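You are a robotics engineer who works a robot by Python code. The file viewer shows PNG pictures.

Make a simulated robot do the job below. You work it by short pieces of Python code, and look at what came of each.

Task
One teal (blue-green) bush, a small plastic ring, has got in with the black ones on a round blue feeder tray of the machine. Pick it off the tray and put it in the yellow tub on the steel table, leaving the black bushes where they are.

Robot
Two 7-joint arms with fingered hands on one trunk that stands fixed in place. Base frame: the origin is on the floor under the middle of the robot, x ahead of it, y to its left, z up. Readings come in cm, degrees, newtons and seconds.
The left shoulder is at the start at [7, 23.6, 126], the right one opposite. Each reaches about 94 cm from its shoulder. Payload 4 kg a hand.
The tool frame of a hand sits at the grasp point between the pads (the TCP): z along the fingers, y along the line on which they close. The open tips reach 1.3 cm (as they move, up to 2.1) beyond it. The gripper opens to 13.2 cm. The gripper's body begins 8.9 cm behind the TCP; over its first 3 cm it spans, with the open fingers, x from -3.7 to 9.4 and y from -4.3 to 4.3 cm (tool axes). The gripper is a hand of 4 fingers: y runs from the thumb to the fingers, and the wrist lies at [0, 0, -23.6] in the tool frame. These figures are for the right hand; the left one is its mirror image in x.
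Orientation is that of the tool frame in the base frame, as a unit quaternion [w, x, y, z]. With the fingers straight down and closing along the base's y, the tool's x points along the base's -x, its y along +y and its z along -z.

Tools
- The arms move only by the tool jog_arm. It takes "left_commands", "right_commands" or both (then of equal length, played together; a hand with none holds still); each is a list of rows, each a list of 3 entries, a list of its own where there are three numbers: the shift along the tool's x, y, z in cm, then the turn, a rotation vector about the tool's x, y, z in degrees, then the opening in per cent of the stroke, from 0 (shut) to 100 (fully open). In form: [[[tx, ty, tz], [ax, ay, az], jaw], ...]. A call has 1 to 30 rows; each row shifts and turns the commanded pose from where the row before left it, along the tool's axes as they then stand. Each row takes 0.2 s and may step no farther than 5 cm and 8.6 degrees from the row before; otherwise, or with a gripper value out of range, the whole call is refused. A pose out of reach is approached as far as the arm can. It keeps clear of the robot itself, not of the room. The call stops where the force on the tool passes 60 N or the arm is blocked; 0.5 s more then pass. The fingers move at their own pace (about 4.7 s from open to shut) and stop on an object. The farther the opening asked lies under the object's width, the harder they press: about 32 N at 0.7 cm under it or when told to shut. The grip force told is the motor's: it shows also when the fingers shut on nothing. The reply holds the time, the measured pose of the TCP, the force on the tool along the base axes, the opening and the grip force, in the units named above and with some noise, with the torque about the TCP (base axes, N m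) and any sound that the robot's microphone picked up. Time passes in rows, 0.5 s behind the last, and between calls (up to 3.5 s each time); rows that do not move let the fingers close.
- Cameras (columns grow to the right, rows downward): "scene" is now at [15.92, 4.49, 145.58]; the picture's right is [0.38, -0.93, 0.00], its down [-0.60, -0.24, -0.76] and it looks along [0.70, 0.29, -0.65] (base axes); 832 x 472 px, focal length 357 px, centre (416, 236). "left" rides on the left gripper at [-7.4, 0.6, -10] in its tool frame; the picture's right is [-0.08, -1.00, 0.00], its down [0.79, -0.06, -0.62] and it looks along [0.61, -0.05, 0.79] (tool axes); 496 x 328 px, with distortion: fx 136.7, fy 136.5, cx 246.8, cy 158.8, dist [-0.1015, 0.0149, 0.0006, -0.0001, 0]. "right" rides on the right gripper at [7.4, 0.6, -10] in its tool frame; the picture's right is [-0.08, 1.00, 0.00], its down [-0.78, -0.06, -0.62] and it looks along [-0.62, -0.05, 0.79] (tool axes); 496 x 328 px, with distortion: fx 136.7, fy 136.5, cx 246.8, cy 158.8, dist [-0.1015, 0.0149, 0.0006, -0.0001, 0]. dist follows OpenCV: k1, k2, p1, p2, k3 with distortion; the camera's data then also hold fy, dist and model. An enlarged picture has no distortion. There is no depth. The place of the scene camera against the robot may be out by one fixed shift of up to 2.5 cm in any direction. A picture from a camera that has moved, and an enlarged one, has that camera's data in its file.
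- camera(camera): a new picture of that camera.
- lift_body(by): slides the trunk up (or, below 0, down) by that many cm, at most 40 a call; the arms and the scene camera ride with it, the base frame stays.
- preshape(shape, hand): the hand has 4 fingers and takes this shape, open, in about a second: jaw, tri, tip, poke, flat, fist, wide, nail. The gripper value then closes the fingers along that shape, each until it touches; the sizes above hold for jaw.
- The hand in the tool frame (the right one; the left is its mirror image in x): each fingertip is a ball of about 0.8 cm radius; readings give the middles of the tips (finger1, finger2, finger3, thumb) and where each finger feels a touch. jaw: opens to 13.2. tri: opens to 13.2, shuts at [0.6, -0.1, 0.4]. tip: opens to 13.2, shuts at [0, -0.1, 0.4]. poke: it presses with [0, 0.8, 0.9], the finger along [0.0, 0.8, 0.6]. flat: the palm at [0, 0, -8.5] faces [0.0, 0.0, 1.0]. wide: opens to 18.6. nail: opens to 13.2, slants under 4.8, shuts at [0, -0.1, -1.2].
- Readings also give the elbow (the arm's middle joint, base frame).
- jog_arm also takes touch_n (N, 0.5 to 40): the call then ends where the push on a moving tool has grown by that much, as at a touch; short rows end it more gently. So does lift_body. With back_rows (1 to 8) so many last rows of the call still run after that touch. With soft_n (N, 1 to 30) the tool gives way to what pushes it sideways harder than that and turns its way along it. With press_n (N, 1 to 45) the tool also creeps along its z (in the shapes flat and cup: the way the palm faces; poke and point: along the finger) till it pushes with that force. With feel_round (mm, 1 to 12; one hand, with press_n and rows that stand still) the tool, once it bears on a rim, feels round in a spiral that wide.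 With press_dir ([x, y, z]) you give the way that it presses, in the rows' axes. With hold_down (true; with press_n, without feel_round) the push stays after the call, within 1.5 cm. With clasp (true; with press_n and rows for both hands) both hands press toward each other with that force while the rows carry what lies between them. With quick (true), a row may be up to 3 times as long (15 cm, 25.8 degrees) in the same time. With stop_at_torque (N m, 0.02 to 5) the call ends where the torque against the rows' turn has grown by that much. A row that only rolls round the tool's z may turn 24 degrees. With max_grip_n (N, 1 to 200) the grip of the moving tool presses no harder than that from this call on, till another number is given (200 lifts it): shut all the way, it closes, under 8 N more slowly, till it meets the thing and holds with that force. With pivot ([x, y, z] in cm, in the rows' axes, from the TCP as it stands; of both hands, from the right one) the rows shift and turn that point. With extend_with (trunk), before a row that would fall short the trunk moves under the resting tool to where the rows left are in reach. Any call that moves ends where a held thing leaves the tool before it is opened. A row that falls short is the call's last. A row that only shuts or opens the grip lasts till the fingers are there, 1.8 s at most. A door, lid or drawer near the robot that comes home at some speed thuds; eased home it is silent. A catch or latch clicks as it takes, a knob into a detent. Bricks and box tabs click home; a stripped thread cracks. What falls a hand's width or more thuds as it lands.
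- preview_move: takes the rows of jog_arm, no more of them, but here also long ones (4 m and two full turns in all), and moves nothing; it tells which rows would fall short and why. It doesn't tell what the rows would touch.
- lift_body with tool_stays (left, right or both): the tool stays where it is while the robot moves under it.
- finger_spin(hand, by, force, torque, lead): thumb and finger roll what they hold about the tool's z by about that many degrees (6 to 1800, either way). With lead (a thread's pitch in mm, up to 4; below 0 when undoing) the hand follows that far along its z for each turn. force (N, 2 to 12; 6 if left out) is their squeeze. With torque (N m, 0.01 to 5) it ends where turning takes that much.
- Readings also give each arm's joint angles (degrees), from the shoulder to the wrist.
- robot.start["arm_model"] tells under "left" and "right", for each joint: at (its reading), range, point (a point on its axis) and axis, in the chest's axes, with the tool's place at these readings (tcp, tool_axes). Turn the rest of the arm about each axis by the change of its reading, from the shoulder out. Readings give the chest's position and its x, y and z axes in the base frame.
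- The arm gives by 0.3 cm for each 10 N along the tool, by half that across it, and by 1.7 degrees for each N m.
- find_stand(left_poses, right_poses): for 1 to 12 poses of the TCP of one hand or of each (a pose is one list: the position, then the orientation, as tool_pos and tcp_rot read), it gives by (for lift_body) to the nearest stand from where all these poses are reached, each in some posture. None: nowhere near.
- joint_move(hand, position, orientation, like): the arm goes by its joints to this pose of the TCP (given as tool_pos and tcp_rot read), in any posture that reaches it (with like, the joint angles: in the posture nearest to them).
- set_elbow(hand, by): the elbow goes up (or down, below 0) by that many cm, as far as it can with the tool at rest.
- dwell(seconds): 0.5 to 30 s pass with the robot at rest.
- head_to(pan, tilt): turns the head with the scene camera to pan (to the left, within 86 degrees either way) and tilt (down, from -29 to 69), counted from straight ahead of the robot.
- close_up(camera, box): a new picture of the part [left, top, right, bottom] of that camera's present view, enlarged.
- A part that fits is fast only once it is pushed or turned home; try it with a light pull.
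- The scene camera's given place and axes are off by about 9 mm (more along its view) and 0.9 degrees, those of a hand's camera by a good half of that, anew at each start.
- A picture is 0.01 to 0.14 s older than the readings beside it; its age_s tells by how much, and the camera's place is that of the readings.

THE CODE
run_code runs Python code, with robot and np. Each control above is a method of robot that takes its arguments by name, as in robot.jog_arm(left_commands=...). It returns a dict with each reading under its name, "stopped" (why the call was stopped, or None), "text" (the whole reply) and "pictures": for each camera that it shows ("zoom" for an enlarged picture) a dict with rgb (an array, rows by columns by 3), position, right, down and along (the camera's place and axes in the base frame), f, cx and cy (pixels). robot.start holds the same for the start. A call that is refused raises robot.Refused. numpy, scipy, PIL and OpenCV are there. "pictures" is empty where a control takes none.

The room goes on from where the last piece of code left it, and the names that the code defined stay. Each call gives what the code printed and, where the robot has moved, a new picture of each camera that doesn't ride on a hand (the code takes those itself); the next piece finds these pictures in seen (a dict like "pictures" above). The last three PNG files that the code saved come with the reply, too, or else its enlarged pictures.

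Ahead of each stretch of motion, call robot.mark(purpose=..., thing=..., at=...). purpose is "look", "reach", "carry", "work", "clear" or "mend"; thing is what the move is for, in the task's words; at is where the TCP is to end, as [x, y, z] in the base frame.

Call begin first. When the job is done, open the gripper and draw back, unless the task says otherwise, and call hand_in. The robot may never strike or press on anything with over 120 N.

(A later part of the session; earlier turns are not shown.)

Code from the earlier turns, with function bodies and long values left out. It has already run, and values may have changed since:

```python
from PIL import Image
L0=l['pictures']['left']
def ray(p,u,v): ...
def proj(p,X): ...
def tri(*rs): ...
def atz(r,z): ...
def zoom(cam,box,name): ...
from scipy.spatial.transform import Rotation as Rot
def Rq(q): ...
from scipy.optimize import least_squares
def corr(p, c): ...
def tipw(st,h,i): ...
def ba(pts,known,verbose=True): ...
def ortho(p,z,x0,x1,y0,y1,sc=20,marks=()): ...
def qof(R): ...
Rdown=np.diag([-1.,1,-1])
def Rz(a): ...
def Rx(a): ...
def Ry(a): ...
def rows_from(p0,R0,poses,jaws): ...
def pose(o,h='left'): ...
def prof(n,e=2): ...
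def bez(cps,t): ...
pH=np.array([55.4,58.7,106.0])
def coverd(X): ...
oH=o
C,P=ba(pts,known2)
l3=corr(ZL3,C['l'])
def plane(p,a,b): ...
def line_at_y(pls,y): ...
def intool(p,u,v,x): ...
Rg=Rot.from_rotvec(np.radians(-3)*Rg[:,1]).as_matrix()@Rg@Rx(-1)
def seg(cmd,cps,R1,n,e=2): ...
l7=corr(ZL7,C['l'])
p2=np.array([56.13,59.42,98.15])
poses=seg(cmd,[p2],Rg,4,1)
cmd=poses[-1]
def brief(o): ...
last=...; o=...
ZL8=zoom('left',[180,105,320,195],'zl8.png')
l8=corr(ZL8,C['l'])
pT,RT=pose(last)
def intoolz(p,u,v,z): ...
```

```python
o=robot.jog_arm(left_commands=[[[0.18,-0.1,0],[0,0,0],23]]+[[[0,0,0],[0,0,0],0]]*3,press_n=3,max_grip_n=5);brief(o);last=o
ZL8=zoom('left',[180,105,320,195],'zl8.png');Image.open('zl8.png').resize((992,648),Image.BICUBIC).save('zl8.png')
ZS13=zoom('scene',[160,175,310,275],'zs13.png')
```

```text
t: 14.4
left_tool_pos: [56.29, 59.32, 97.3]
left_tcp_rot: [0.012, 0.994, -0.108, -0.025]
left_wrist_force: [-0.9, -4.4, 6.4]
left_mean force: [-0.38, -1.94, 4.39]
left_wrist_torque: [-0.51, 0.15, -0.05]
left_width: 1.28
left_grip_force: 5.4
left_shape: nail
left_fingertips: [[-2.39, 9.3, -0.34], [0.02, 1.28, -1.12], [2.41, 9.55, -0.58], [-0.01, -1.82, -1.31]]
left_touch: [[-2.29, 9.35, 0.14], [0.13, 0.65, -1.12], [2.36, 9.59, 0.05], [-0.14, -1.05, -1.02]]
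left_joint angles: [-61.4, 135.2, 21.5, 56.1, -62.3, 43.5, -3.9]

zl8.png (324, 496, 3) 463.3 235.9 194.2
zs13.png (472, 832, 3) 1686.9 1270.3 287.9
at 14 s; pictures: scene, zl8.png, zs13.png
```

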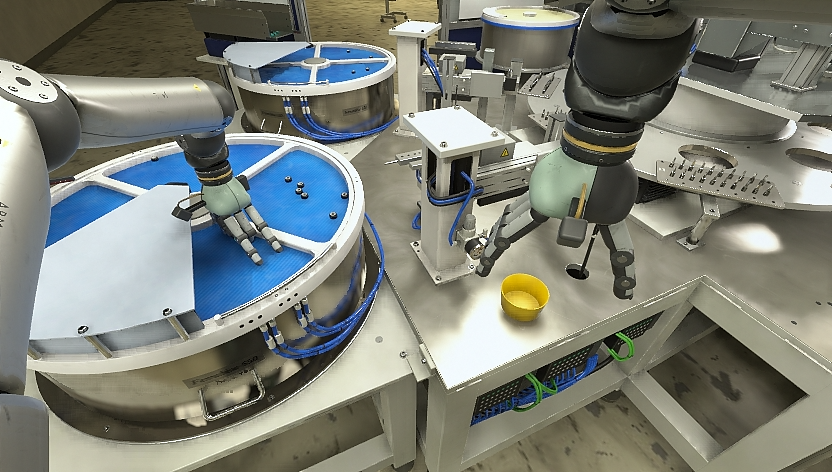

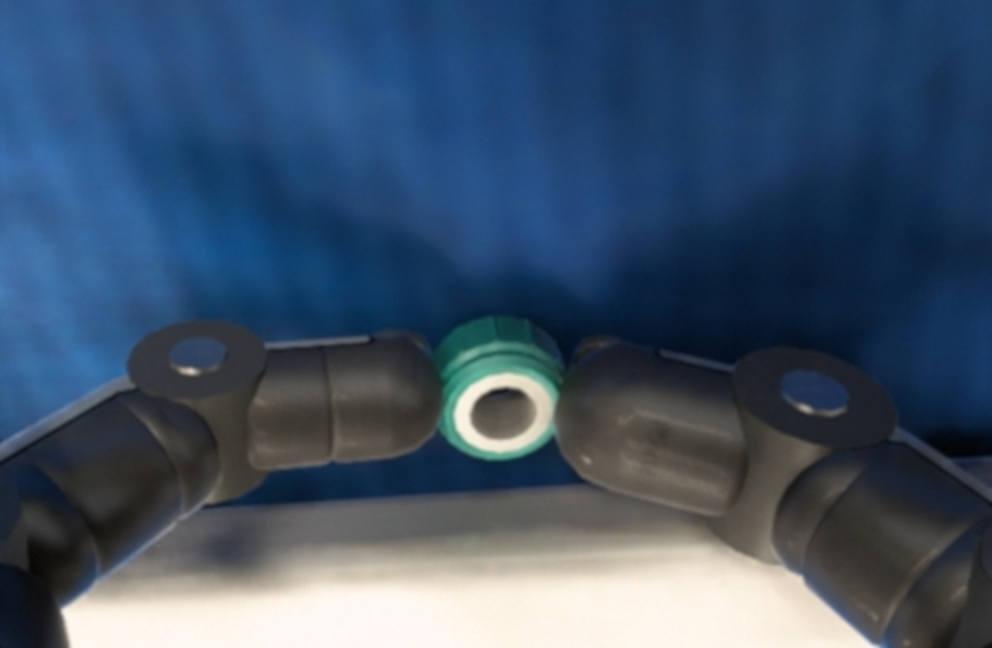

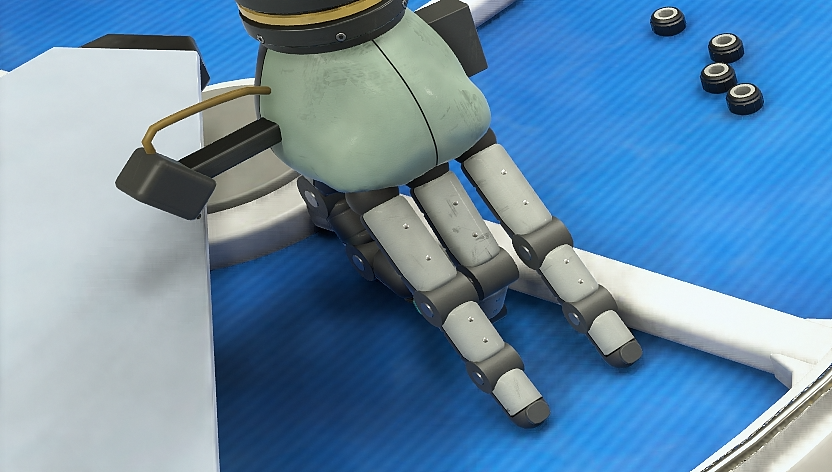

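```python
robot.mark(purpose='carry',thing='teal bush',at=[77.4,-0.2,80.5])
up=(Rg.T@np.array([0,0,0.8])).tolist()
o=robot.jog_arm(left_commands=[[up,[0,0,0],0]]*5);brief(o);last=o
ZL9=zoom('left',[180,105,320,195],'zl9.png');Image.open('zl9.png').resize((992,648),Image.BICUBIC).save('zl9.png')
ZS14=zoom('scene',[160,175,310,275],'zs14.png')
L4=robot.camera(camera='left')['pictures']['left'];Image.fromarray(L4['rgb']).resize((992,656)).save('l.png')
```

```text
t: 15.9
left_tool_pos: [56.21, 59.74, 101.06]
left_tcp_rot: [0.005, 0.994, -0.104, -0.024]
left_wrist_force: [0.3, 0.6, -0.2]
left_wrist_torque: [0.0, -0.04, 0.03]
left_width: 1.27
left_grip_force: 5.3
left_shape: nail
left_fingertips: [[-2.24, 8.72, 0.1], [0.02, 1.28, -1.12], [2.34, 9.23, -0.34], [-0.01, -1.82, -1.31]]
left_touch: [-, [0.11, 0.71, -1.15], -, [-0.05, -1.11, -1.03]]
left_joint angles: [-56.6, 136.4, 19.1, 56.6, -65.6, 44.9, -5.3]

zl9.png (324, 496, 3) 463.3 235.9 194.2
zs14.png (472, 832, 3) 1686.9 1270.3 287.9
at 16 s; pictures: scene, zl9.png, zs14.png, l.png
```

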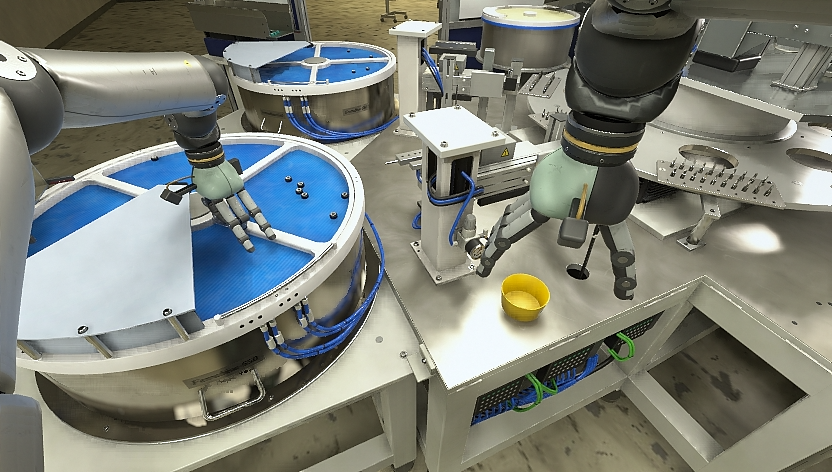

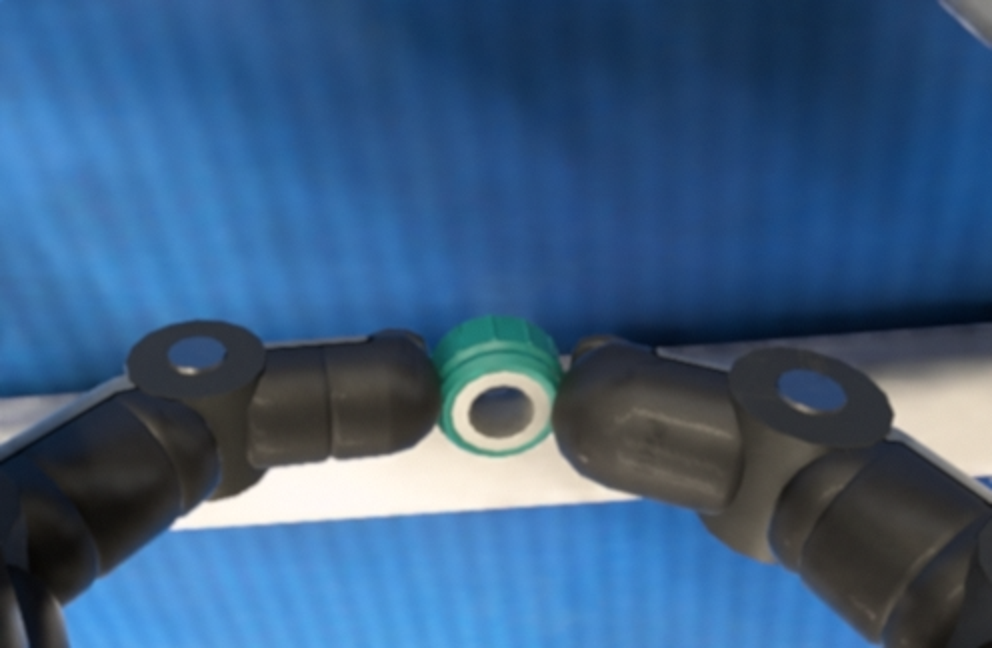

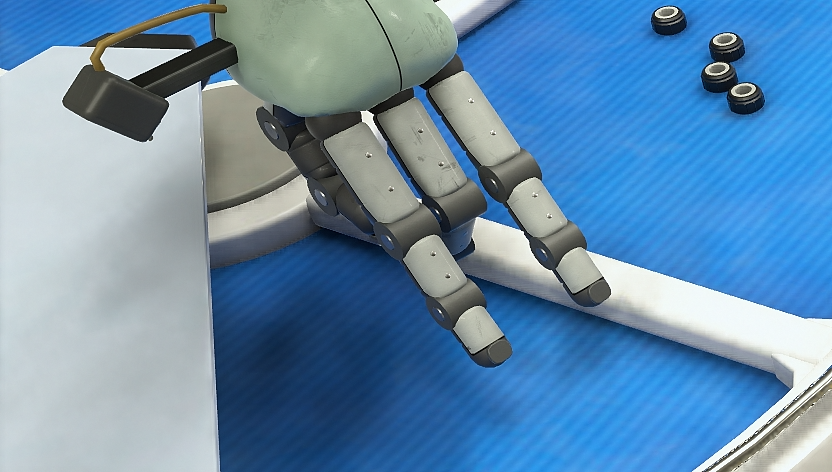

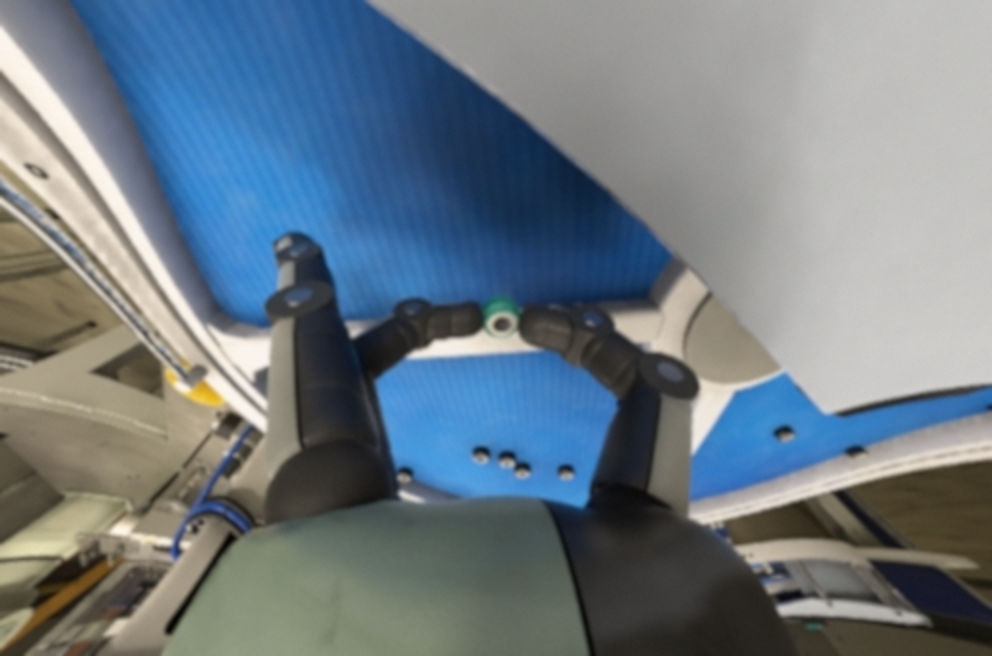

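```python
AM=robot.start['arm_model']
def fk(q,h='left',chest=np.array([0.45,0.18,125.96])):
    m=AM[h];R=np.eye(3);t=np.zeros(3);ps=[]
    for i in range(7):
        p=np.array(m['point'][i]);a=np.array(m['axis'][i]);a=a/np.linalg.norm(a)
        ps.append(R@p+t+chest)
        Ri=Rot.from_rotvec(a*np.radians(q[i]-m['at'][i])).as_matrix()
        t=R@(p-Ri@p)+t;R=R@Ri
    return R@np.array(m['tcp'])+t+chest,R@np.array(m['tool_axes']).T,np.array(ps)
qn=np.array(last['left_joint angles']);print(fk(qn)[0],last['left_tool_pos'])
def ik(p,R,q0,h='left',dz=0,w=0.01,mg=2):
    lo,hi=np.array(AM[h]['range']).T
    ch=np.array([0.45,0.18,125.96+dz])
    def r(q):
        pp,RR,_=fk(q,h,ch)
        return np.r_[pp-p,np.degrees(Rot.from_matrix(RR@R.T).as_rotvec())*.5,(q-q0)*w]
    s=least_squares(r,np.clip(q0,lo+mg+.1,hi-mg-.1),bounds=(lo+mg,hi-mg))
    return s.x,np.linalg.norm(s.fun[:6]),fk(s.x,h,ch)[2]
def Rlean(yaw,tilt,az):
    # fingers' yaw, then lean so that tool z points toward azimuth az by tilt
    ax=np.array([np.sin(np.radians(az)),-np.cos(np.radians(az)),0])
    return Rot.from_rotvec(ax*np.radians(tilt)).as_matrix()@Rz(yaw)@Rdown
tub=np.array([77.4,-0.2,81.3])
for dz in (0,-10,-20,-30):
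  for tilt in (15,20,25,30,40):
    R=Rlean(168,tilt,-18)
    q,e,ps=ik(tub,R,np.array([70,-5,0,40,0,0,0.]),dz=dz)
    print(dz,tilt,R[:,2].round(2),q.round(0),round(e,2),ps[3].round(0),ps[5].round(0))
cur=pose(last)
ps_=[(np.array([56,58,112.]),Rg),(np.array([58,30,112.]),Rlean(168,10,-18))]
print(robot.preview_move(left_commands=rows_from(*cur,ps_,[0]*2))['text'])
l0=corr(L0,C['l'])
for uv in [(215,390),(150,460),(20,545),(245,365)]:
    o_,d_=ray(l0,uv[0]/2,uv[1]/2);print(o_.round(1),d_.round(2))
```

```text
[ 55.98134149  59.49944795 101.57530845] [56.21, 59.74, 101.06]
0 15 [ 0.25 -0.08 -0.97] [ 66. -16. -11.  10.  -7. -61. -75.] 0.57 [ 39.  13. 115.] [ 71.   2. 104.]
0 20 [ 0.33 -0.11 -0.94] [ 66. -12. -30.  12. -32. -51. -45.] 0.05 [ 39.  15. 115.] [ 70.   2. 104.]
0 25 [ 0.4  -0.13 -0.91] [ 61.  -5. -42.  28. -41. -47. -27.] 0.01 [ 38.  18. 112.] [ 68.   3. 103.]
0 30 [ 0.48 -0.15 -0.87] [ 56.  -0. -45.  40. -39. -47. -24.] 0.02 [ 37.  21. 109.] [ 66.   3. 102.]
0 40 [ 0.61 -0.2  -0.77] [ 49.   6. -50.  55. -28. -45. -26.] 0.02 [ 35.  25. 105.] [63.  4. 99.]
-10 15 [ 0.25 -0.08 -0.97] [ 77. -13. -21.   9. -42. -64. -41.] 0.04 [ 41.  15. 111.] [ 72.   2. 104.]
-10 20 [ 0.33 -0.11 -0.94] [ 73.  -8. -35.  22. -57. -55. -20.] 0.02 [ 41.  17. 109.] [ 70.   2. 104.]
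-10 25 [ 0.4  -0.13 -0.91] [ 67.  -3. -38.  37. -59. -55. -13.] 0.02 [ 40.  20. 105.] [ 68.   3. 103.]
-10 30 [ 0.48 -0.15 -0.87] [ 62.   1. -40.  49. -57. -55. -12.] 0.03 [ 39.  22. 102.] [ 66.   3. 102.]
-10 40 [ 0.61 -0.2  -0.77] [ 53.   7. -43.  65. -44. -55. -16.] 0.02 [36. 26. 97.] [63.  4. 99.]
-20 15 [ 0.25 -0.08 -0.97] [ 87. -13. -16.   5. -52. -69. -34.] 0.02 [ 41.  15. 108.] [ 72.   2. 104.]
-20 20 [ 0.33 -0.11 -0.94] [ 85.  -9. -33.  16. -69. -55. -11.] 0.02 [ 41.  16. 106.] [ 70.   2. 104.]
-20 25 [ 0.4  -0.13 -0.91] [ 78.  -4. -39.  34. -74. -53.  -0.] 0.03 [ 41.  19. 102.] [ 68.   3. 103.]
-20 30 [ 0.48 -0.15 -0.87] [ 73.   0. -40.  47. -74. -54.   4.] 0.03 [41. 22. 98.] [ 66.   3. 102.]
-20 40 [ 0.61 -0.2  -0.77] [ 62.   5. -37.  66. -64. -59.  -2.] 0.03 [39. 25. 92.] [63.  4. 99.]
-30 15 [ 0.25 -0.08 -0.97] [ 95. -14.  -4.   4. -47. -82. -41.] 0.03 [ 40.  15. 102.] [ 72.   2. 104.]
-30 20 [ 0.33 -0.11 -0.94] [ 97. -12. -18.   4. -66. -67. -21.] 0.02 [ 40.  15. 103.] [ 70.   2. 104.]
-30 25 [ 0.4  -0.13 -0.91] [ 93.  -7. -37.  21. -81. -51.   1.] 0.03 [ 41.  17. 100.] [ 68.   3. 103.]
-30 30 [ 0.48 -0.15 -0.87] [ 80.  -7. -17.  39. -82. -72.  -1.] 0.15 [41. 18. 93.] [ 66.   3. 102.]
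-30 40 [ 0.61 -0.2  -0.77] [ 77.   5. -42.  61. -79. -52.  15.] 0.04 [42. 25. 91.] [63.  5. 99.]
every row is in reach
left fingertips at the last pose, as now bent (base frame): [[53.9, 21.8, 111.7], [57.5, 28.6, 113.1], [58.2, 20.4, 112.8], [58.1, 31.7, 113.2]]
[ 44.4  42.8 127.3] [-0.61  0.69 -0.4 ]
[ 44.4  42.8 127.3] [-0.64  0.74 -0.22]
[ 44.4  42.8 127.3] [-0.63  0.77 -0.09]
[ 44.4  42.8 127.3] [-0.59  0.65 -0.48]
at 16 s; pictures: scene
```

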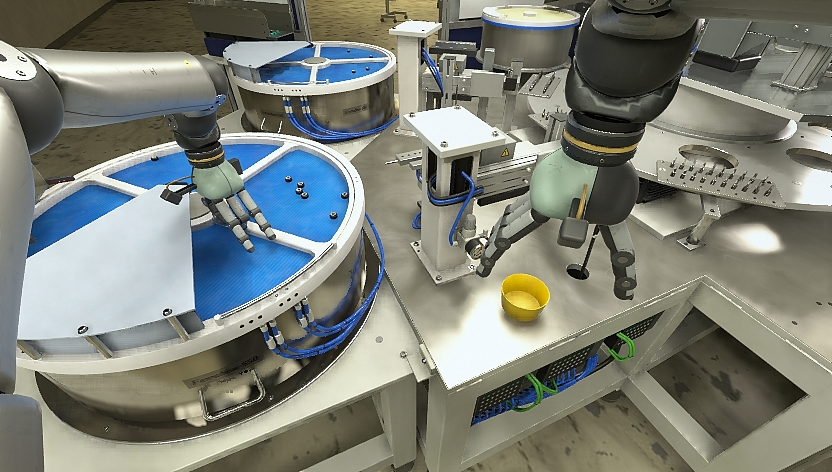

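```python
Rt=Rlean(168,25,-18)
curR=pose(last,'right')
psL=[(np.array([56,58,112.]),Rg),(np.array([58,30,112.]),Rlean(168,10,-18)),(np.array([64,8,102.]),Rlean(168,20,-18)),(np.array([75,0,90.]),Rt),(tub,Rt)]
psR=[(np.array([44,-14,118.3]),Rdown)]+[(np.array([40,-30,118.3]),Rdown)]*4
o=robot.preview_move(left_commands=rows_from(*cur,psL,[0]*5),right_commands=rows_from(*curR,psR,[100]*5));print(o['text']);print([k for k in o])
ZL10=zoom('left',[0,120,200,260],'zl10.png');Image.open('zl10.png').resize((992,648),Image.BICUBIC).save('zl10.png')
```

```text
left hand would fall short: row 3, 4, 5 (row 3: joint 1, 2 at its end (1 is at the shoulder); short by 8.3 cm and 3.0 degrees; another posture of the arm reaches the last pose; with extend_with the robot looks for a place from which the rows are in reach)
left fingertips at the last pose, as now bent (base frame): [[73.1, -8.5, 80.6], [76.4, -1.5, 82.2], [77.0, -9.8, 82.8], [77.0, 1.5, 82.2]]
right fingertips at the last pose, as now bent (base frame): [[37.6, -22.8, 117.9], [39.9, -22.8, 117.9], [42.2, -22.8, 117.9], [39.9, -37.7, 118.0]]
['stopped', 'text', 'left hand would fall short', 'left fingertips at the last pose, as now bent (base frame)', 'right fingertips at the last pose, as now bent (base frame)', 'pictures']
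zl10.png (324, 496, 3) 267.0 578.2 90.2
at 16 s; pictures: scene, zl10.png
```

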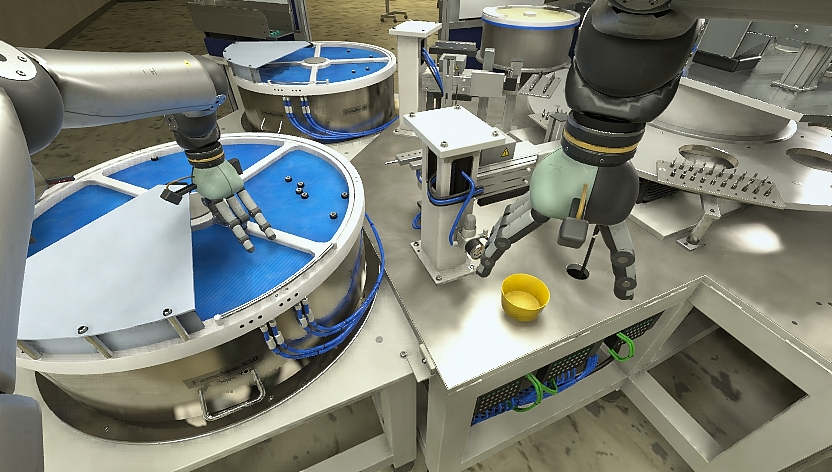

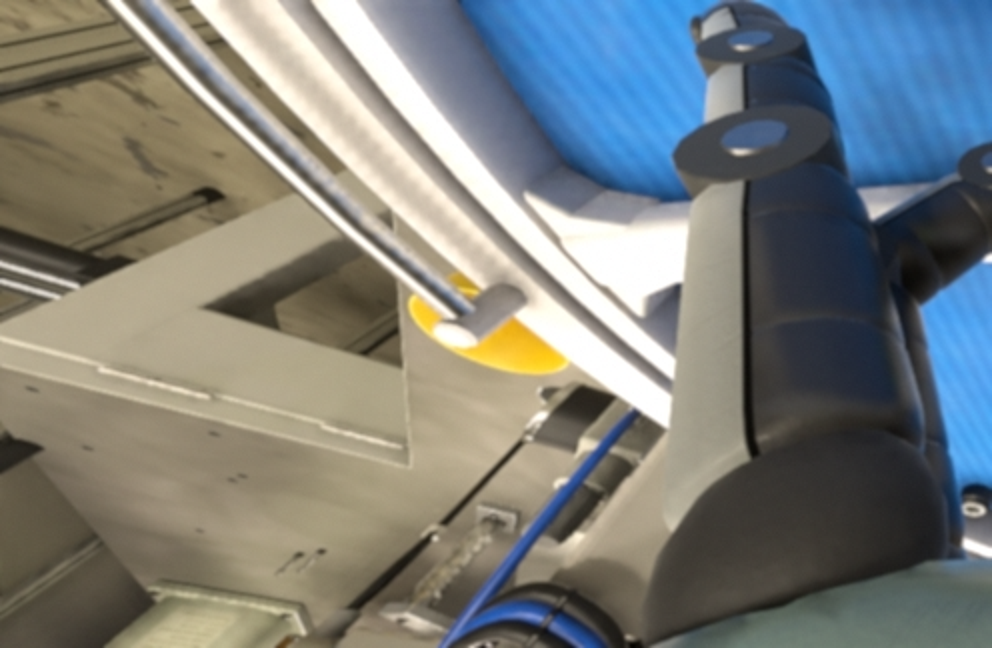

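```python
import time
lo,hi=np.array(AM['left']['range']).T
_P=np.array(AM['left']['point']);_A=np.array(AM['left']['axis']);_A/=np.linalg.norm(_A,axis=1)[:,None]
_K=np.array([[[0,-a[2],a[1]],[a[2],0,-a[0]],[-a[1],a[0],0]] for a in _A]);_K2=_K@_K;_at=np.array(AM['left']['at'])
CH=np.array([0.55,0.3,125.7])
def fkv(Q):
    Q=np.atleast_2d(Q);n=len(Q);R=np.tile(np.eye(3),(n,1,1));t=np.zeros((n,3));ps=[];ax=[]
    for i in range(7):
        ps.append(R@_P[i]+t+CH);ax.append(R@_A[i])
        th=np.radians(Q[:,i]-_at[i])[:,None,None]
        Ri=np.eye(3)+np.sin(th)*_K[i]+(1-np.cos(th))*_K2[i]
        t=np.einsum('nij,nj->ni',R,_P[i]-Ri@_P[i])+t;R=R@Ri
    return R@np.array(AM['left']['tcp'])+t+CH,R@np.array(AM['left']['tool_axes']).T,np.stack(ps,1),np.stack(ax,1)
def track(q,poses):
    out=[];q=np.array(q,float)
    for p,R in poses:
        for it in range(12):
            pp,RR,ps,ax=[a[0] for a in fkv(q)]
            e=np.r_[(p-pp)/100,Rot.from_matrix(R@RR.T).as_rotvec()*.3]
            if np.linalg.norm(e)<1e-4: break
            J=np.r_[np.cross(ax,pp-ps).T/100,ax.T*.3]
            free=np.ones(7,bool)
            for k in range(3):
                Jf=J*free
                dq=np.degrees(Jf.T@np.linalg.solve(Jf@Jf.T+1e-4*np.eye(6),e))
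                bad=((q>=hi-1e-6)&(dq>0))|((q<=lo+1e-6)&(dq<0))
                if not bad.any(): break
                free&=~bad
            q=np.clip(q+dq*min(1,4/np.abs(dq).max()),lo,hi)
        out.append(np.r_[q,np.linalg.norm(e)*100])
    return np.array(out)
ts=prof(23)
pp=[(bez([[37,42,116.9],[47,51,117],[55.4,58.7,117],pH],t),Rz(165*t)@Rdown) for t in ts]
print(track(_at,pp)[-1].round(1),oH['left_joint angles'])
```

```text
[-50.4 132.3  26.9  59.8 -76.   37.6 -12.7   0. ] [-46.6, 133.8, 19.9, 63.5, -70.4, 40.7, -8.1]
at 16 s; pictures: none, as the robot has not moved
```

```python
from scipy.optimize import minimize
HP=np.array([[0,0,-1,1.5],[2.3,9.5,0,1.5],[-2.3,9.5,0,1.5],[0,-5,-4,2],[-7.5,.6,-10,2.5],[0,0,-12,5.5],[0,0,-21,6]])
def sdf(X):
    # signed distance to feeder, cover, hopper, column, table
    r=np.hypot(X[...,0]-60.6,X[...,1]-74);z=X[...,2]
    def comb(*d):
        d=np.stack(d,-1);return np.linalg.norm(np.maximum(d,0),axis=-1)+np.minimum(d.max(-1),0)
    feeder=comb(r-38,z-102)
    cover=comb(r-39,(X[...,0]-49.03)*0.745-(X[...,1]-61.03)*0.667,z-107.3)
    hopper=comb(82-X[...,1],z-135)
    a=(X[...,0]-87.5)*0.707+(X[...,1]-23.5)*0.707;b=(X[...,0]-87.5)*0.707-(X[...,1]-23.5)*0.707
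    col=comb(np.abs(a)-10,np.abs(b)-9,z-117)
    table=comb(45-X[...,0],z-78)
    return np.min([feeder,cover,hopper,col,table],0)
def clearance(Q):
    p,R,ps,_=fkv(Q)
    H=p[:,None]+np.einsum('nij,kj->nki',R,HP[:,:3])
    ch=(sdf(H)-HP[:,3]).min(1)
    A=np.stack([ps[:,3],(ps[:,3]+ps[:,4])/2,ps[:,4],(ps[:,1]+ps[:,3])/2],1)
    ca=(sdf(A)-7).min(1)
    return ch,ca
T=np.linspace(0,1,21)[:,None]
def evalp(qa,qb):
    Q=qa*(1-T)+qb*T
    p,R,ps,_=fkv(Q)
    d=p[-1]-p[0];s=np.clip((p-p[0])@d/(d@d+1e-9),0,1)
    dev=np.linalg.norm(p-p[0]-s[:,None]*d,axis=1).max()
    sink=min(p[0,2],p[-1,2])-p[:,2].min()
    L=np.linalg.norm(np.diff(p,axis=0),axis=1).sum()
    ch,ca=clearance(Q)
    rot=np.degrees(np.linalg.norm(Rot.from_matrix(R[1:]@R[:-1].transpose(0,2,1)).as_rotvec(),axis=1)).sum()
    return dict(dev=dev,sink=sink,L=L,ch=ch.min(),ca=ca.min(),rot=rot,p=p,R=R,ps=ps)
def ang(A,B): return np.degrees(Rot.from_matrix(A@B.T).magnitude())
above=np.array([74,1,92.])
def cost(qb,qa):
    e=evalp(qa,qb)
    return e['L']+np.linalg.norm(e['p'][-1]-above)+.15*(e['rot']+ang(e['R'][-1],Rt))+3*max(0,e['dev']-17)**2+3*max(0,e['sink']-3)**2+3*max(0,5-e['ch'])**2+3*max(0,5-e['ca'])**2
res=[]
rng=np.random.default_rng(0)
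t0=time.time()
for pa in ([56,57,114],[54,45,113],[50,35,112],[42,40,114],[45,25,108],[38,28,108],[50,20,104]):
    pa=np.array(pa,float)
    qa=track(qn,seg(cur,[[56,59,110],pa],Rg,20))[-1]
    best=None
    for k in range(5):
        q0=np.array([rng.uniform(-40,70),rng.uniform(10,70),rng.uniform(-60,40),rng.uniform(60,110),rng.uniform(-70,20),rng.uniform(-80,20),rng.uniform(-40,40)])
        s=minimize(cost,q0,args=(qa[:7],),bounds=list(zip(lo+6,np.minimum(hi-6,[200,65,200,200,200,200,200]))),method='L-BFGS-B',options=dict(maxiter=60,eps=1e-3))
        if best is None or s.fun<best.fun: best=s
    e=evalp(qa[:7],best.x)
    print(pa,qa.round(0),'->',best.x.round(0),e['p'][-1].round(0),e['R'][-1][:,2].round(2),{k:round(float(e[k]),1) for k in ['dev','sink','L','ch','ca','rot']},'tot',round(best.fun+np.linalg.norm(pa-cur[0]),1),round(time.time()-t0))
    res.append((pa,qa,best.x))
```

```text
[ 56.  57. 114.] [-48. 147.   9.  51. -78.  60. -15.   0.] -> [ -3.  65.  49.  85. -78.  19. -16.] [ 54.  57. 118.] [ 0.83 -0.47 -0.31] {'dev': 5.4, 'sink': 1.9, 'L': 12.5, 'ch': 4.7, 'ca': 5.0, 'rot': 76.4} tot 109.8 8
[ 54.  45. 113.] [-38. 140.  28.  80. -79.  42.   9.   0.] -> [-12.  65.  49. 119. -78.   6.  14.] [ 51.  43. 114.] [ 0.72 -0.4  -0.56] {'dev': 3.8, 'sink': 2.2, 'L': 9.4, 'ch': 4.9, 'ca': 10.2, 'rot': 59.6} tot 94.8 13
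[ 50.  35. 112.] [-35. 137.  38. 101. -78.  37.  31.   0.] -> [-23.  65.  51. 131. -70.   5.  22.] [ 48.  36. 111.] [ 0.67 -0.45 -0.59] {'dev': 1.6, 'sink': 1.3, 'L': 5.6, 'ch': 4.9, 'ca': 10.9, 'rot': 57.9} tot 93.9 17
[ 42.  40. 114.] [-18. 126.  29. 113. -84.  37.  27.   0.] -> [-21.  65.  49. 136. -78.   4.  23.] [ 45.  34. 108.] [ 0.6  -0.41 -0.69] {'dev': 1.6, 'sink': 0.2, 'L': 10.1, 'ch': 4.9, 'ca': 11.1, 'rot': 51.8} tot 95.8 20
[ 45.  25. 108.] [-39. 138.  48. 119. -70.  32.  56.   0.] -> [-35.  65.  47. 138. -56.   7.  19.] [ 45.  27. 107.] [ 0.58 -0.61 -0.54] {'dev': 0.9, 'sink': 0.9, 'L': 4.2, 'ch': 4.9, 'ca': 10.6, 'rot': 61.6} tot 97.9 23
[ 38.  28. 108.] [-29. 128.  43. 133. -72.  31.  58.   0.] -> [-25.  65.  51. 138. -78.  22.  26.] [ 39.  28. 107.] [ 0.36 -0.65 -0.66] {'dev': 0.2, 'sink': 0.0, 'L': 1.0, 'ch': 7.0, 'ca': 11.6, 'rot': 50.6} tot 97.8 25
[ 50.  20. 104.] [-52. 147.  53. 108. -67.  29.  58.   0.] -> [-46.  65.  49. 138. -40.  10.  16.] [ 46.  26. 108.] [ 0.62 -0.67 -0.41] {'dev': 3.2, 'sink': 0.6, 'L': 10.9, 'ch': 4.7, 'ca': 8.1, 'rot': 71.3} tot 109.9 31
at 16 s; pictures: none, as the robot has not moved
```

```python
def cost2(qb,qa):
    e=evalp(qa,qb)
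    return e['L']+np.linalg.norm(e['p'][-1]-above)*1.1+.15*(e['rot']+ang(e['R'][-1],Rt))+3*max(0,e['dev']-14)**2+3*max(0,e['sink']-2)**2+3*max(0,7-e['ch'])**2+3*max(0,7-e['ca'])**2
res2=[]
for pa,Ra in (([55,54,112],Rg),([53,45,112],Rg),([50,40,112],Rg),([45,42,112],Rg),([53,45,112],Rlean(168,15,-40)),([50,35,111],Rlean(168,20,-50))):
  pa=np.array(pa,float)
  qa=track(qn,seg(cur,[[56,59,110],pa],Ra,20))[-1]
  for j2max in (45,25):
    best=None
    for k in range(3):
        q0=np.array([rng.uniform(0,70),rng.uniform(0,j2max),rng.uniform(-40,40),rng.uniform(60,110),rng.uniform(-70,0),rng.uniform(-60,0),rng.uniform(-40,40)])
        s=minimize(cost2,q0,args=(qa[:7],),bounds=list(zip(lo+10,np.minimum(hi-10,[200,j2max,200,200,200,200,200]))),method='L-BFGS-B',options=dict(maxiter=60,eps=1e-3))
        if best is None or s.fun<best.fun: best=s
    e=evalp(qa[:7],best.x)
    print(pa,qa.round(0),'->',best.x.round(0),e['p'][-1].round(0),e['R'][-1][:,2].round(2),'elb',e['ps'][-1,3].round(0),{k:round(float(e[k]),1) for k in ['dev','sink','L','ch','ca','rot']},'tot',round(best.fun+np.linalg.norm(pa-cur[0])+.15*ang(Ra,Rg),1))
    res2.append((pa,Ra,qa,best.x))
```

```text
[ 55.  54. 112.] [-43. 141.  18.  64. -77.  48.  -6.   0.] -> [ 82.  45. -17.  99. -74.  19.  28.] [ 55.  13. 148.] [ 0.38 -0.92 -0.12] elb [ 33.  48. 125.] {'dev': 10.5, 'sink': 0.0, 'L': 73.8, 'ch': 6.7, 'ca': 6.4, 'rot': 113.6} tot 180.9
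[ 55.  54. 112.] [-43. 141.  18.  64. -77.  48.  -6.   0.] -> [  4.  25.  75. 125. -74.   4. -40.] [ 45.  53. 125.] [ 0.96 -0.15  0.23] elb [10. 41. 96.] {'dev': 4.8, 'sink': 1.6, 'L': 24.5, 'ch': 6.0, 'ca': 6.7, 'rot': 123.1} tot 145.7
[ 53.  45. 112.] [-37. 137.  28.  84. -79.  40.  11.   0.] -> [ -8.  45.  56. 126. -74.   8.  38.] [ 50.  40. 118.] [ 0.85 -0.48 -0.22] elb [  6.  50. 103.] {'dev': 3.0, 'sink': 1.4, 'L': 12.0, 'ch': 6.7, 'ca': 6.9, 'rot': 86.8} tot 112.2
[ 53.  45. 112.] [-37. 137.  28.  84. -79.  40.  11.   0.] -> [ -1.  25.  63. 134. -74.   4.  32.] [ 48.  41. 121.] [ 0.93 -0.37  0.07] elb [ 8. 41. 95.] {'dev': 2.7, 'sink': 1.0, 'L': 15.0, 'ch': 6.6, 'ca': 6.8, 'rot': 105.5} tot 123.7
[ 50.  40. 112.] [-33. 134.  33.  97. -79.  37.  22.   0.] -> [-10.  45.  53. 129. -74.   7.  40.] [ 49.  37. 115.] [ 0.81 -0.52 -0.28] elb [  5.  50. 103.] {'dev': 1.8, 'sink': 1.1, 'L': 7.7, 'ch': 6.7, 'ca': 7.0, 'rot': 83.1} tot 108.0
[ 50.  40. 112.] [-33. 134.  33.  97. -79.  37.  22.   0.] -> [  51.   -4.   36.  134.  -74. -105.  -76.] [ 56.  44. 131.] [ 0.84  0.51 -0.21] elb [ 36.  23. 106.] {'dev': 14.0, 'sink': 0.0, 'L': 37.8, 'ch': 8.7, 'ca': 2.0, 'rot': 103.6} tot 228.1
[ 45.  42. 112.] [-24. 127.  29. 106. -82.  34.  22.   0.] -> [ 87.  45. -41. 104. -74.  15.  31.] [ 57.   7. 133.] [ 0.34 -0.81 -0.48] elb [ 33.  47. 127.] {'dev': 7.4, 'sink': 0.0, 'L': 54.5, 'ch': 6.3, 'ca': 6.7, 'rot': 91.4} tot 149.8
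[ 45.  42. 112.] [-24. 127.  29. 106. -82.  34.  22.   0.] -> [ -0.  25.  59. 134. -74.   2.   8.] [ 49.  38. 121.] [ 0.91 -0.4   0.05] elb [ 9. 41. 95.] {'dev': 4.1, 'sink': 0.8, 'L': 14.6, 'ch': 6.4, 'ca': 6.5, 'rot': 100.9} tot 124.7
[ 53.  45. 112.] [-27. 119.  31.  96. -72.  30.  16.   0.] -> [ -7.  45.  52. 130. -74.  -2.  34.] [ 51.  39. 117.] [ 0.88 -0.4  -0.28] elb [  7.  50. 103.] {'dev': 2.1, 'sink': 0.7, 'L': 9.4, 'ch': 6.6, 'ca': 6.9, 'rot': 67.0} tot 106.6
[ 53.  45. 112.] [-27. 119.  31.  96. -72.  30.  16.   0.] -> [ 31.  25.  33. 134. -74. -38.  -6.] [ 59.  34. 133.] [ 0.98 -0.16  0.13] elb [ 25.  40. 101.] {'dev': 3.3, 'sink': 0.0, 'L': 28.3, 'ch': 6.9, 'ca': 2.8, 'rot': 85.0} tot 188.0
[ 50.  35. 111.] [-26. 114.  38. 113. -68.  26.  33.   0.] -> [127.  45. -93. 128. -74.  10.  75.] [ 49.  11. 118.] [ 0.43 -0.25 -0.87] elb [ 29.  46. 142.] {'dev': 4.6, 'sink': 0.7, 'L': 36.7, 'ch': 6.6, 'ca': 9.6, 'rot': 78.8} tot 121.5
[ 50.  35. 111.] [-26. 114.  38. 113. -68.  26.  33.   0.] -> [  1.  25.  56. 134. -74.   1.  -5.] [ 50.  37. 120.] [ 0.9  -0.43  0.03] elb [ 9. 41. 95.] {'dev': 0.4, 'sink': 0.0, 'L': 9.2, 'ch': 6.2, 'ca': 6.3, 'rot': 75.6} tot 121.5
at 16 s; pictures: none, as the robot has not moved
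```

```python
from scipy.interpolate import CubicSpline, PchipInterpolator
from scipy.spatial.transform import RotationSpline
def spline(keys,n,e=2):
    P_=np.array([k[0] for k in keys],float)
    d=[max(np.linalg.norm(P_[i+1]-P_[i]),ang(keys[i+1][1],keys[i][1])*.55) for i in range(len(keys)-1)]
    s=np.r_[0,np.cumsum(d)];s/=s[-1]
    cs=PchipInterpolator(s,P_)
    rv=PchipInterpolator(s,[Rot.from_matrix(k[1]@keys[0][1].T).as_rotvec() for k in keys])
    return [(cs(t),Rot.from_rotvec(rv(t)).as_matrix()@keys[0][1]) for t in prof(n,e)]
pRend=np.array([40,-28,118.3])
cands={}
for tilt in (30,38,45):
  for az in (-20,-40):
    for mid in ([50,36,110],[46,36,109]):
        keys=[cur,([55.5,56,108],Rlean(168,3,az)),(mid,Rlean(168,tilt,az)),([60,14,102],Rlean(168,(tilt+25)/2+3,(az-18)/2)),([74,1,91],Rt)]
        ps=spline(keys,29)+[(tub,Rt)]
        Q=track(qn,ps);ch,ca=clearance(Q[:,:7])
        pr=seg(curR,[pRend],Rdown,14)+[(pRend,Rdown)]*16
        t=robot.preview_move(left_commands=rows_from(*cur,ps,[0]*30),right_commands=rows_from(*curR,pr,[100]*30))['text'].split('\n')[0]
        print(tilt,az,mid,Q[-1].round(0),'maxdq',np.abs(np.diff(Q[:-1,:7],axis=0)).max().round(0),ch[6:-1].min().round(1),ca.min().round(1),'|',t[:170])
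        cands[(tilt,az,mid[0])]=(keys,ps,Q)
```

```text
30 -20 [50, 36, 110] [-66. 147.  42. 102. -22.  -6.  53.  23.] maxdq 9.0 5.5 15.3 | left hand would fall short: row 22, 23, 24, 25, 26, 27, 28, 29, 30 (row 22: joint 1, 2 at its end (1 is at the shoulder); short by 1.0 cm and 0.0 degrees; another posture
30 -20 [46, 36, 109] [-66. 147.  42. 102. -22.  -6.  53.  23.] maxdq 10.0 4.9 15.3 | left hand would fall short: row 22, 23, 24, 25, 26, 27, 28, 29, 30 (row 22: joint 1, 2 at its end (1 is at the shoulder); short by 0.4 cm and 0.0 degrees; another posture
30 -40 [50, 36, 110] [-66. 147.  41. 102. -21.  -6.  52.  23.] maxdq 11.0 6.5 15.3 | left hand would fall short: row 23, 24, 25, 26, 27, 28, 29, 30 (row 23: joint 1, 2 at its end (1 is at the shoulder); short by 2.7 cm and 1.0 degrees; another posture of 
30 -40 [46, 36, 109] [-66. 147.  41. 102. -21.  -6.  52.  23.] maxdq 11.0 5.5 15.3 | left hand would fall short: row 23, 24, 25, 26, 27, 28, 29, 30 (row 23: joint 1, 2 at its end (1 is at the shoulder); short by 2.2 cm and 1.0 degrees; another posture of 
38 -20 [50, 36, 110] [-66. 147.  42. 102. -21.  -6.  53.  23.] maxdq 10.0 5.5 15.3 | left hand would fall short: row 22, 23, 24, 25, 26, 27, 28, 29, 30 (row 22: joint 1, 2 at its end (1 is at the shoulder); short by 0.3 cm and 0.0 degrees; another posture
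38 -20 [46, 36, 109] [-66. 147.  42. 102. -21.  -6.  53.  23.] maxdq 13.0 3.8 13.6 | every row is in reach
38 -40 [50, 36, 110] [-66. 147.  41. 102. -21.  -6.  52.  23.] maxdq 11.0 5.9 15.3 | left hand would fall short: row 23, 24, 25, 26, 27, 28, 29, 30 (row 23: joint 1, 2 at its end (1 is at the shoulder); short by 1.9 cm and 1.0 degrees; another posture of 
38 -40 [46, 36, 109] [-66. 147.  41. 102. -21.  -6.  52.  23.] maxdq 12.0 3.9 12.7 | every row is in reach
45 -20 [50, 36, 110] [-66. 147.  42. 102. -21.  -6.  53.  23.] maxdq 16.0 4.3 11.2 | every row is in reach
45 -20 [46, 36, 109] [-66. 147.  42. 102. -21.  -6.  53.  23.] maxdq 18.0 2.4 12.5 | every row is in reach
45 -40 [50, 36, 110] [-66. 147.  41. 102. -21.  -6.  52.  23.] maxdq 14.0 4.5 12.4 | every row is in reach
45 -40 [46, 36, 109] [-66. 147.  41. 102. -21.  -6.  52.  23.] maxdq 16.0 2.6 11.1 | every row is in reach
at 16 s; pictures: scene
```

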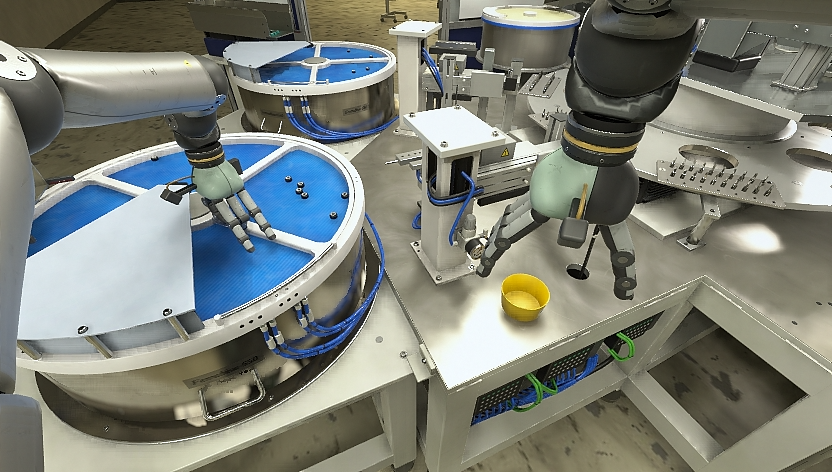

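```python
ZR6=zoom('right',[0,70,170,260],'zr6.png');Image.open('zr6.png').resize((992,648),Image.BICUBIC).save('zr6.png')
ZS15=zoom('scene',[380,60,832,330],'zs15.png')
keys=[cur,([55.5,56,108],Rlean(168,3,-40)),([48.5,36,110.5],Rlean(168,45,-40)),([60,14,102],Rlean(168,37,-29)),([75,0.5,90],Rt)]
ps=spline(keys,30)
def track2(q,poses,g):
    out=[];q=np.array(q,float);mid=(lo+hi)/2;half=(hi-lo)/2
    for p,R in poses:
        for it in range(10):
            pp,RR,ps,ax=[a[0] for a in fkv(q)]
            e=np.r_[(p-pp)/100,Rot.from_matrix(R@RR.T).as_rotvec()*.3]
            J=np.r_[np.cross(ax,pp-ps).T/100,ax.T*.3]
            free=np.ones(7,bool)
            for k in range(3):
                Jf=J*free;Ji=Jf.T@np.linalg.inv(Jf@Jf.T+1e-4*np.eye(6))
                dq=np.degrees(Ji@e)+(np.eye(7)-Ji@Jf)@(-(q-mid)/half*g*free)
                bad=((q>=hi-1e-6)&(dq>0))|((q<=lo+1e-6)&(dq<0))
                if not bad.any(): break
                free&=~bad
            q=np.clip(q+dq*min(1,5/np.abs(dq).max()),lo,hi)
        out.append(np.r_[q,np.linalg.norm(e)*100])
    return np.array(out)
for g in (0.1,0.3,1):
    print(g,track2(_at,pp,g)[-1].round(0))
    Q=track2(qn,ps,g);ch,ca=clearance(Q[:,:7]);E=fkv(Q[:,:7])[2][:,3]
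    print(Q[-1].round(0),ch[6:].min().round(1),ca.min().round(1))
    if g==0.3 or g==1:
        for i in range(0,30,2): print(i,ps[i][0].round(0),Q[i].round(0),E[i].round(0),ch[i].round(1),ca[i].round(1))
```

```text
zr6.png (324, 496, 3) 194.6 462.1 151.6
zs15.png (472, 832, 3) 624.8 104.8 307.7
0.1 [-49. 133.  23.  61. -73.  40. -11.   0.]
[-66. 147.  49. 102. -30.  -6.  54.  17.] 4.5 10.2
0.3 [-47. 135.  16.  64. -67.  44.  -7.   0.]
[-66. 147.  49. 102. -30.  -6.  54.  17.] 4.5 10.2
0 [ 56.  59. 102.] [-55. 137.  18.  57. -65.  46.  -5.   0.] [ 30.  47. 138.] -1.3 19.1
2 [ 56.  57. 107.] [-45. 135.  18.  65. -68.  44.  -3.   0.] [ 27.  47. 142.] 3.6 22.6
4 [ 55.  54. 109.] [-34. 128.  20.  79. -67.  37.   4.   0.] [ 22.  50. 142.] 5.4 23.7
6 [ 53.  49. 110.] [-18. 112.  20.  96. -66.  28.  11.   0.] [ 14.  55. 138.] 6.8 19.8
8 [ 50.  43. 110.] [  4.  86.  19. 109. -80.  15.  12.   0.] [ 10.  58. 125.] 5.2 15.0
10 [ 49.  38. 110.] [ -2.  72.  35. 121. -84.  10.  17.   0.] [  9.  57. 116.] 4.5 10.5
12 [ 49.  33. 110.] [  0.  74.  27. 128. -77.   7.  26.   0.] [ 10.  57. 118.] 7.4 10.6
14 [ 51.  28. 109.] [ -4. 102.   9. 132. -42.   5.  39.   0.] [ 11.  58. 133.] 7.0 17.4
16 [ 54.  23. 107.] [-27. 121.  21. 131. -27.  -3.  49.   0.] [ 18.  53. 141.] 8.1 18.6
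18 [ 57.  18. 104.] [-39. 135.  29. 126. -23.  -8.  58.   0.] [ 26.  47. 144.] 11.0 21.7
20 [ 60.  14. 102.] [-47. 147.  34. 119. -23. -10.  64.   0.] [ 31.  41. 144.] 13.0 22.7
22 [63. 10. 99.] [-65. 147.  54. 109. -40. -12.  61.   0.] [ 36.  40. 137.] 11.4 20.1
24 [67.  6. 96.] [-66. 147.  53. 105. -35.  -9.  57.   5.] [ 36.  40. 137.] 10.1 18.1
26 [71.  3. 93.] [-66. 147.  50. 103. -31.  -7.  55.  11.] [ 36.  41. 136.] 9.0 16.8
28 [74.  1. 91.] [-66. 147.  49. 102. -29.  -6.  54.  16.] [ 36.  41. 136.] 8.2 16.2
1 [-43. 141.   3.  69. -51.  50.   4.   0.]
[ 75.   5. -70.  47. -66. -31.  16.   0.] 4.5 1.8
0 [ 56.  59. 102.] [-55. 137.  16.  58. -63.  47.  -3.   0.] [ 30.  46. 139.] -1.3 19.0
2 [ 56.  57. 107.] [-44. 137.  13.  67. -63.  46.   1.   0.] [ 27.  47. 143.] 3.6 22.7
4 [ 55.  54. 109.] [-32. 131.  13.  81. -60.  40.   8.   0.] [ 22.  49. 144.] 5.4 24.0
6 [ 53.  49. 110.] [-14. 117.   9.  97. -57.  32.  14.   0.] [ 14.  54. 141.] 6.8 21.4
8 [ 50.  43. 110.] [ 25. 100. -15. 112. -61.  23.  16.   0.] [  8.  58. 132.] 5.2 17.0
10 [ 49.  38. 110.] [ 40. 108. -38. 124. -40.  21.  26.   0.] [  3.  57. 134.] 4.5 17.7
12 [ 49.  33. 110.] [ 39. 103. -33. 130. -42.  14.  31.   0.] [  5.  58. 132.] 7.4 17.2
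14 [ 51.  28. 109.] [ 38.  83. -22. 132. -63.   1.  35.   0.] [ 13.  58. 124.] 7.0 13.0
16 [ 54.  23. 107.] [ 51.  66. -32. 129. -77. -12.  40.   0.] [ 21.  55. 118.] 8.1 4.7
18 [ 57.  18. 104.] [ 59.  53. -43. 123. -82. -22.  42.   0.] [ 28.  50. 116.] 11.0 2.3
20 [ 60.  14. 102.] [ 64.  44. -52. 114. -82. -29.  43.   0.] [ 32.  46. 116.] 13.0 1.8
22 [63. 10. 99.] [ 68.  36. -59. 104. -80. -32.  41.   0.] [ 35.  42. 116.] 11.4 2.4
24 [67.  6. 96.] [ 70.  27. -64.  90. -77. -34.  36.   0.] [ 38.  37. 116.] 11.0 5.8
26 [71.  3. 93.] [ 72.  17. -68.  73. -72. -34.  29.   0.] [ 40.  31. 117.] 10.6 10.5
28 [74.  1. 91.] [ 74.   7. -70.  53. -67. -31.  19.   0.] [ 41.  25. 117.] 9.8 10.3
at 16 s; pictures: zr6.png, zs15.png
```

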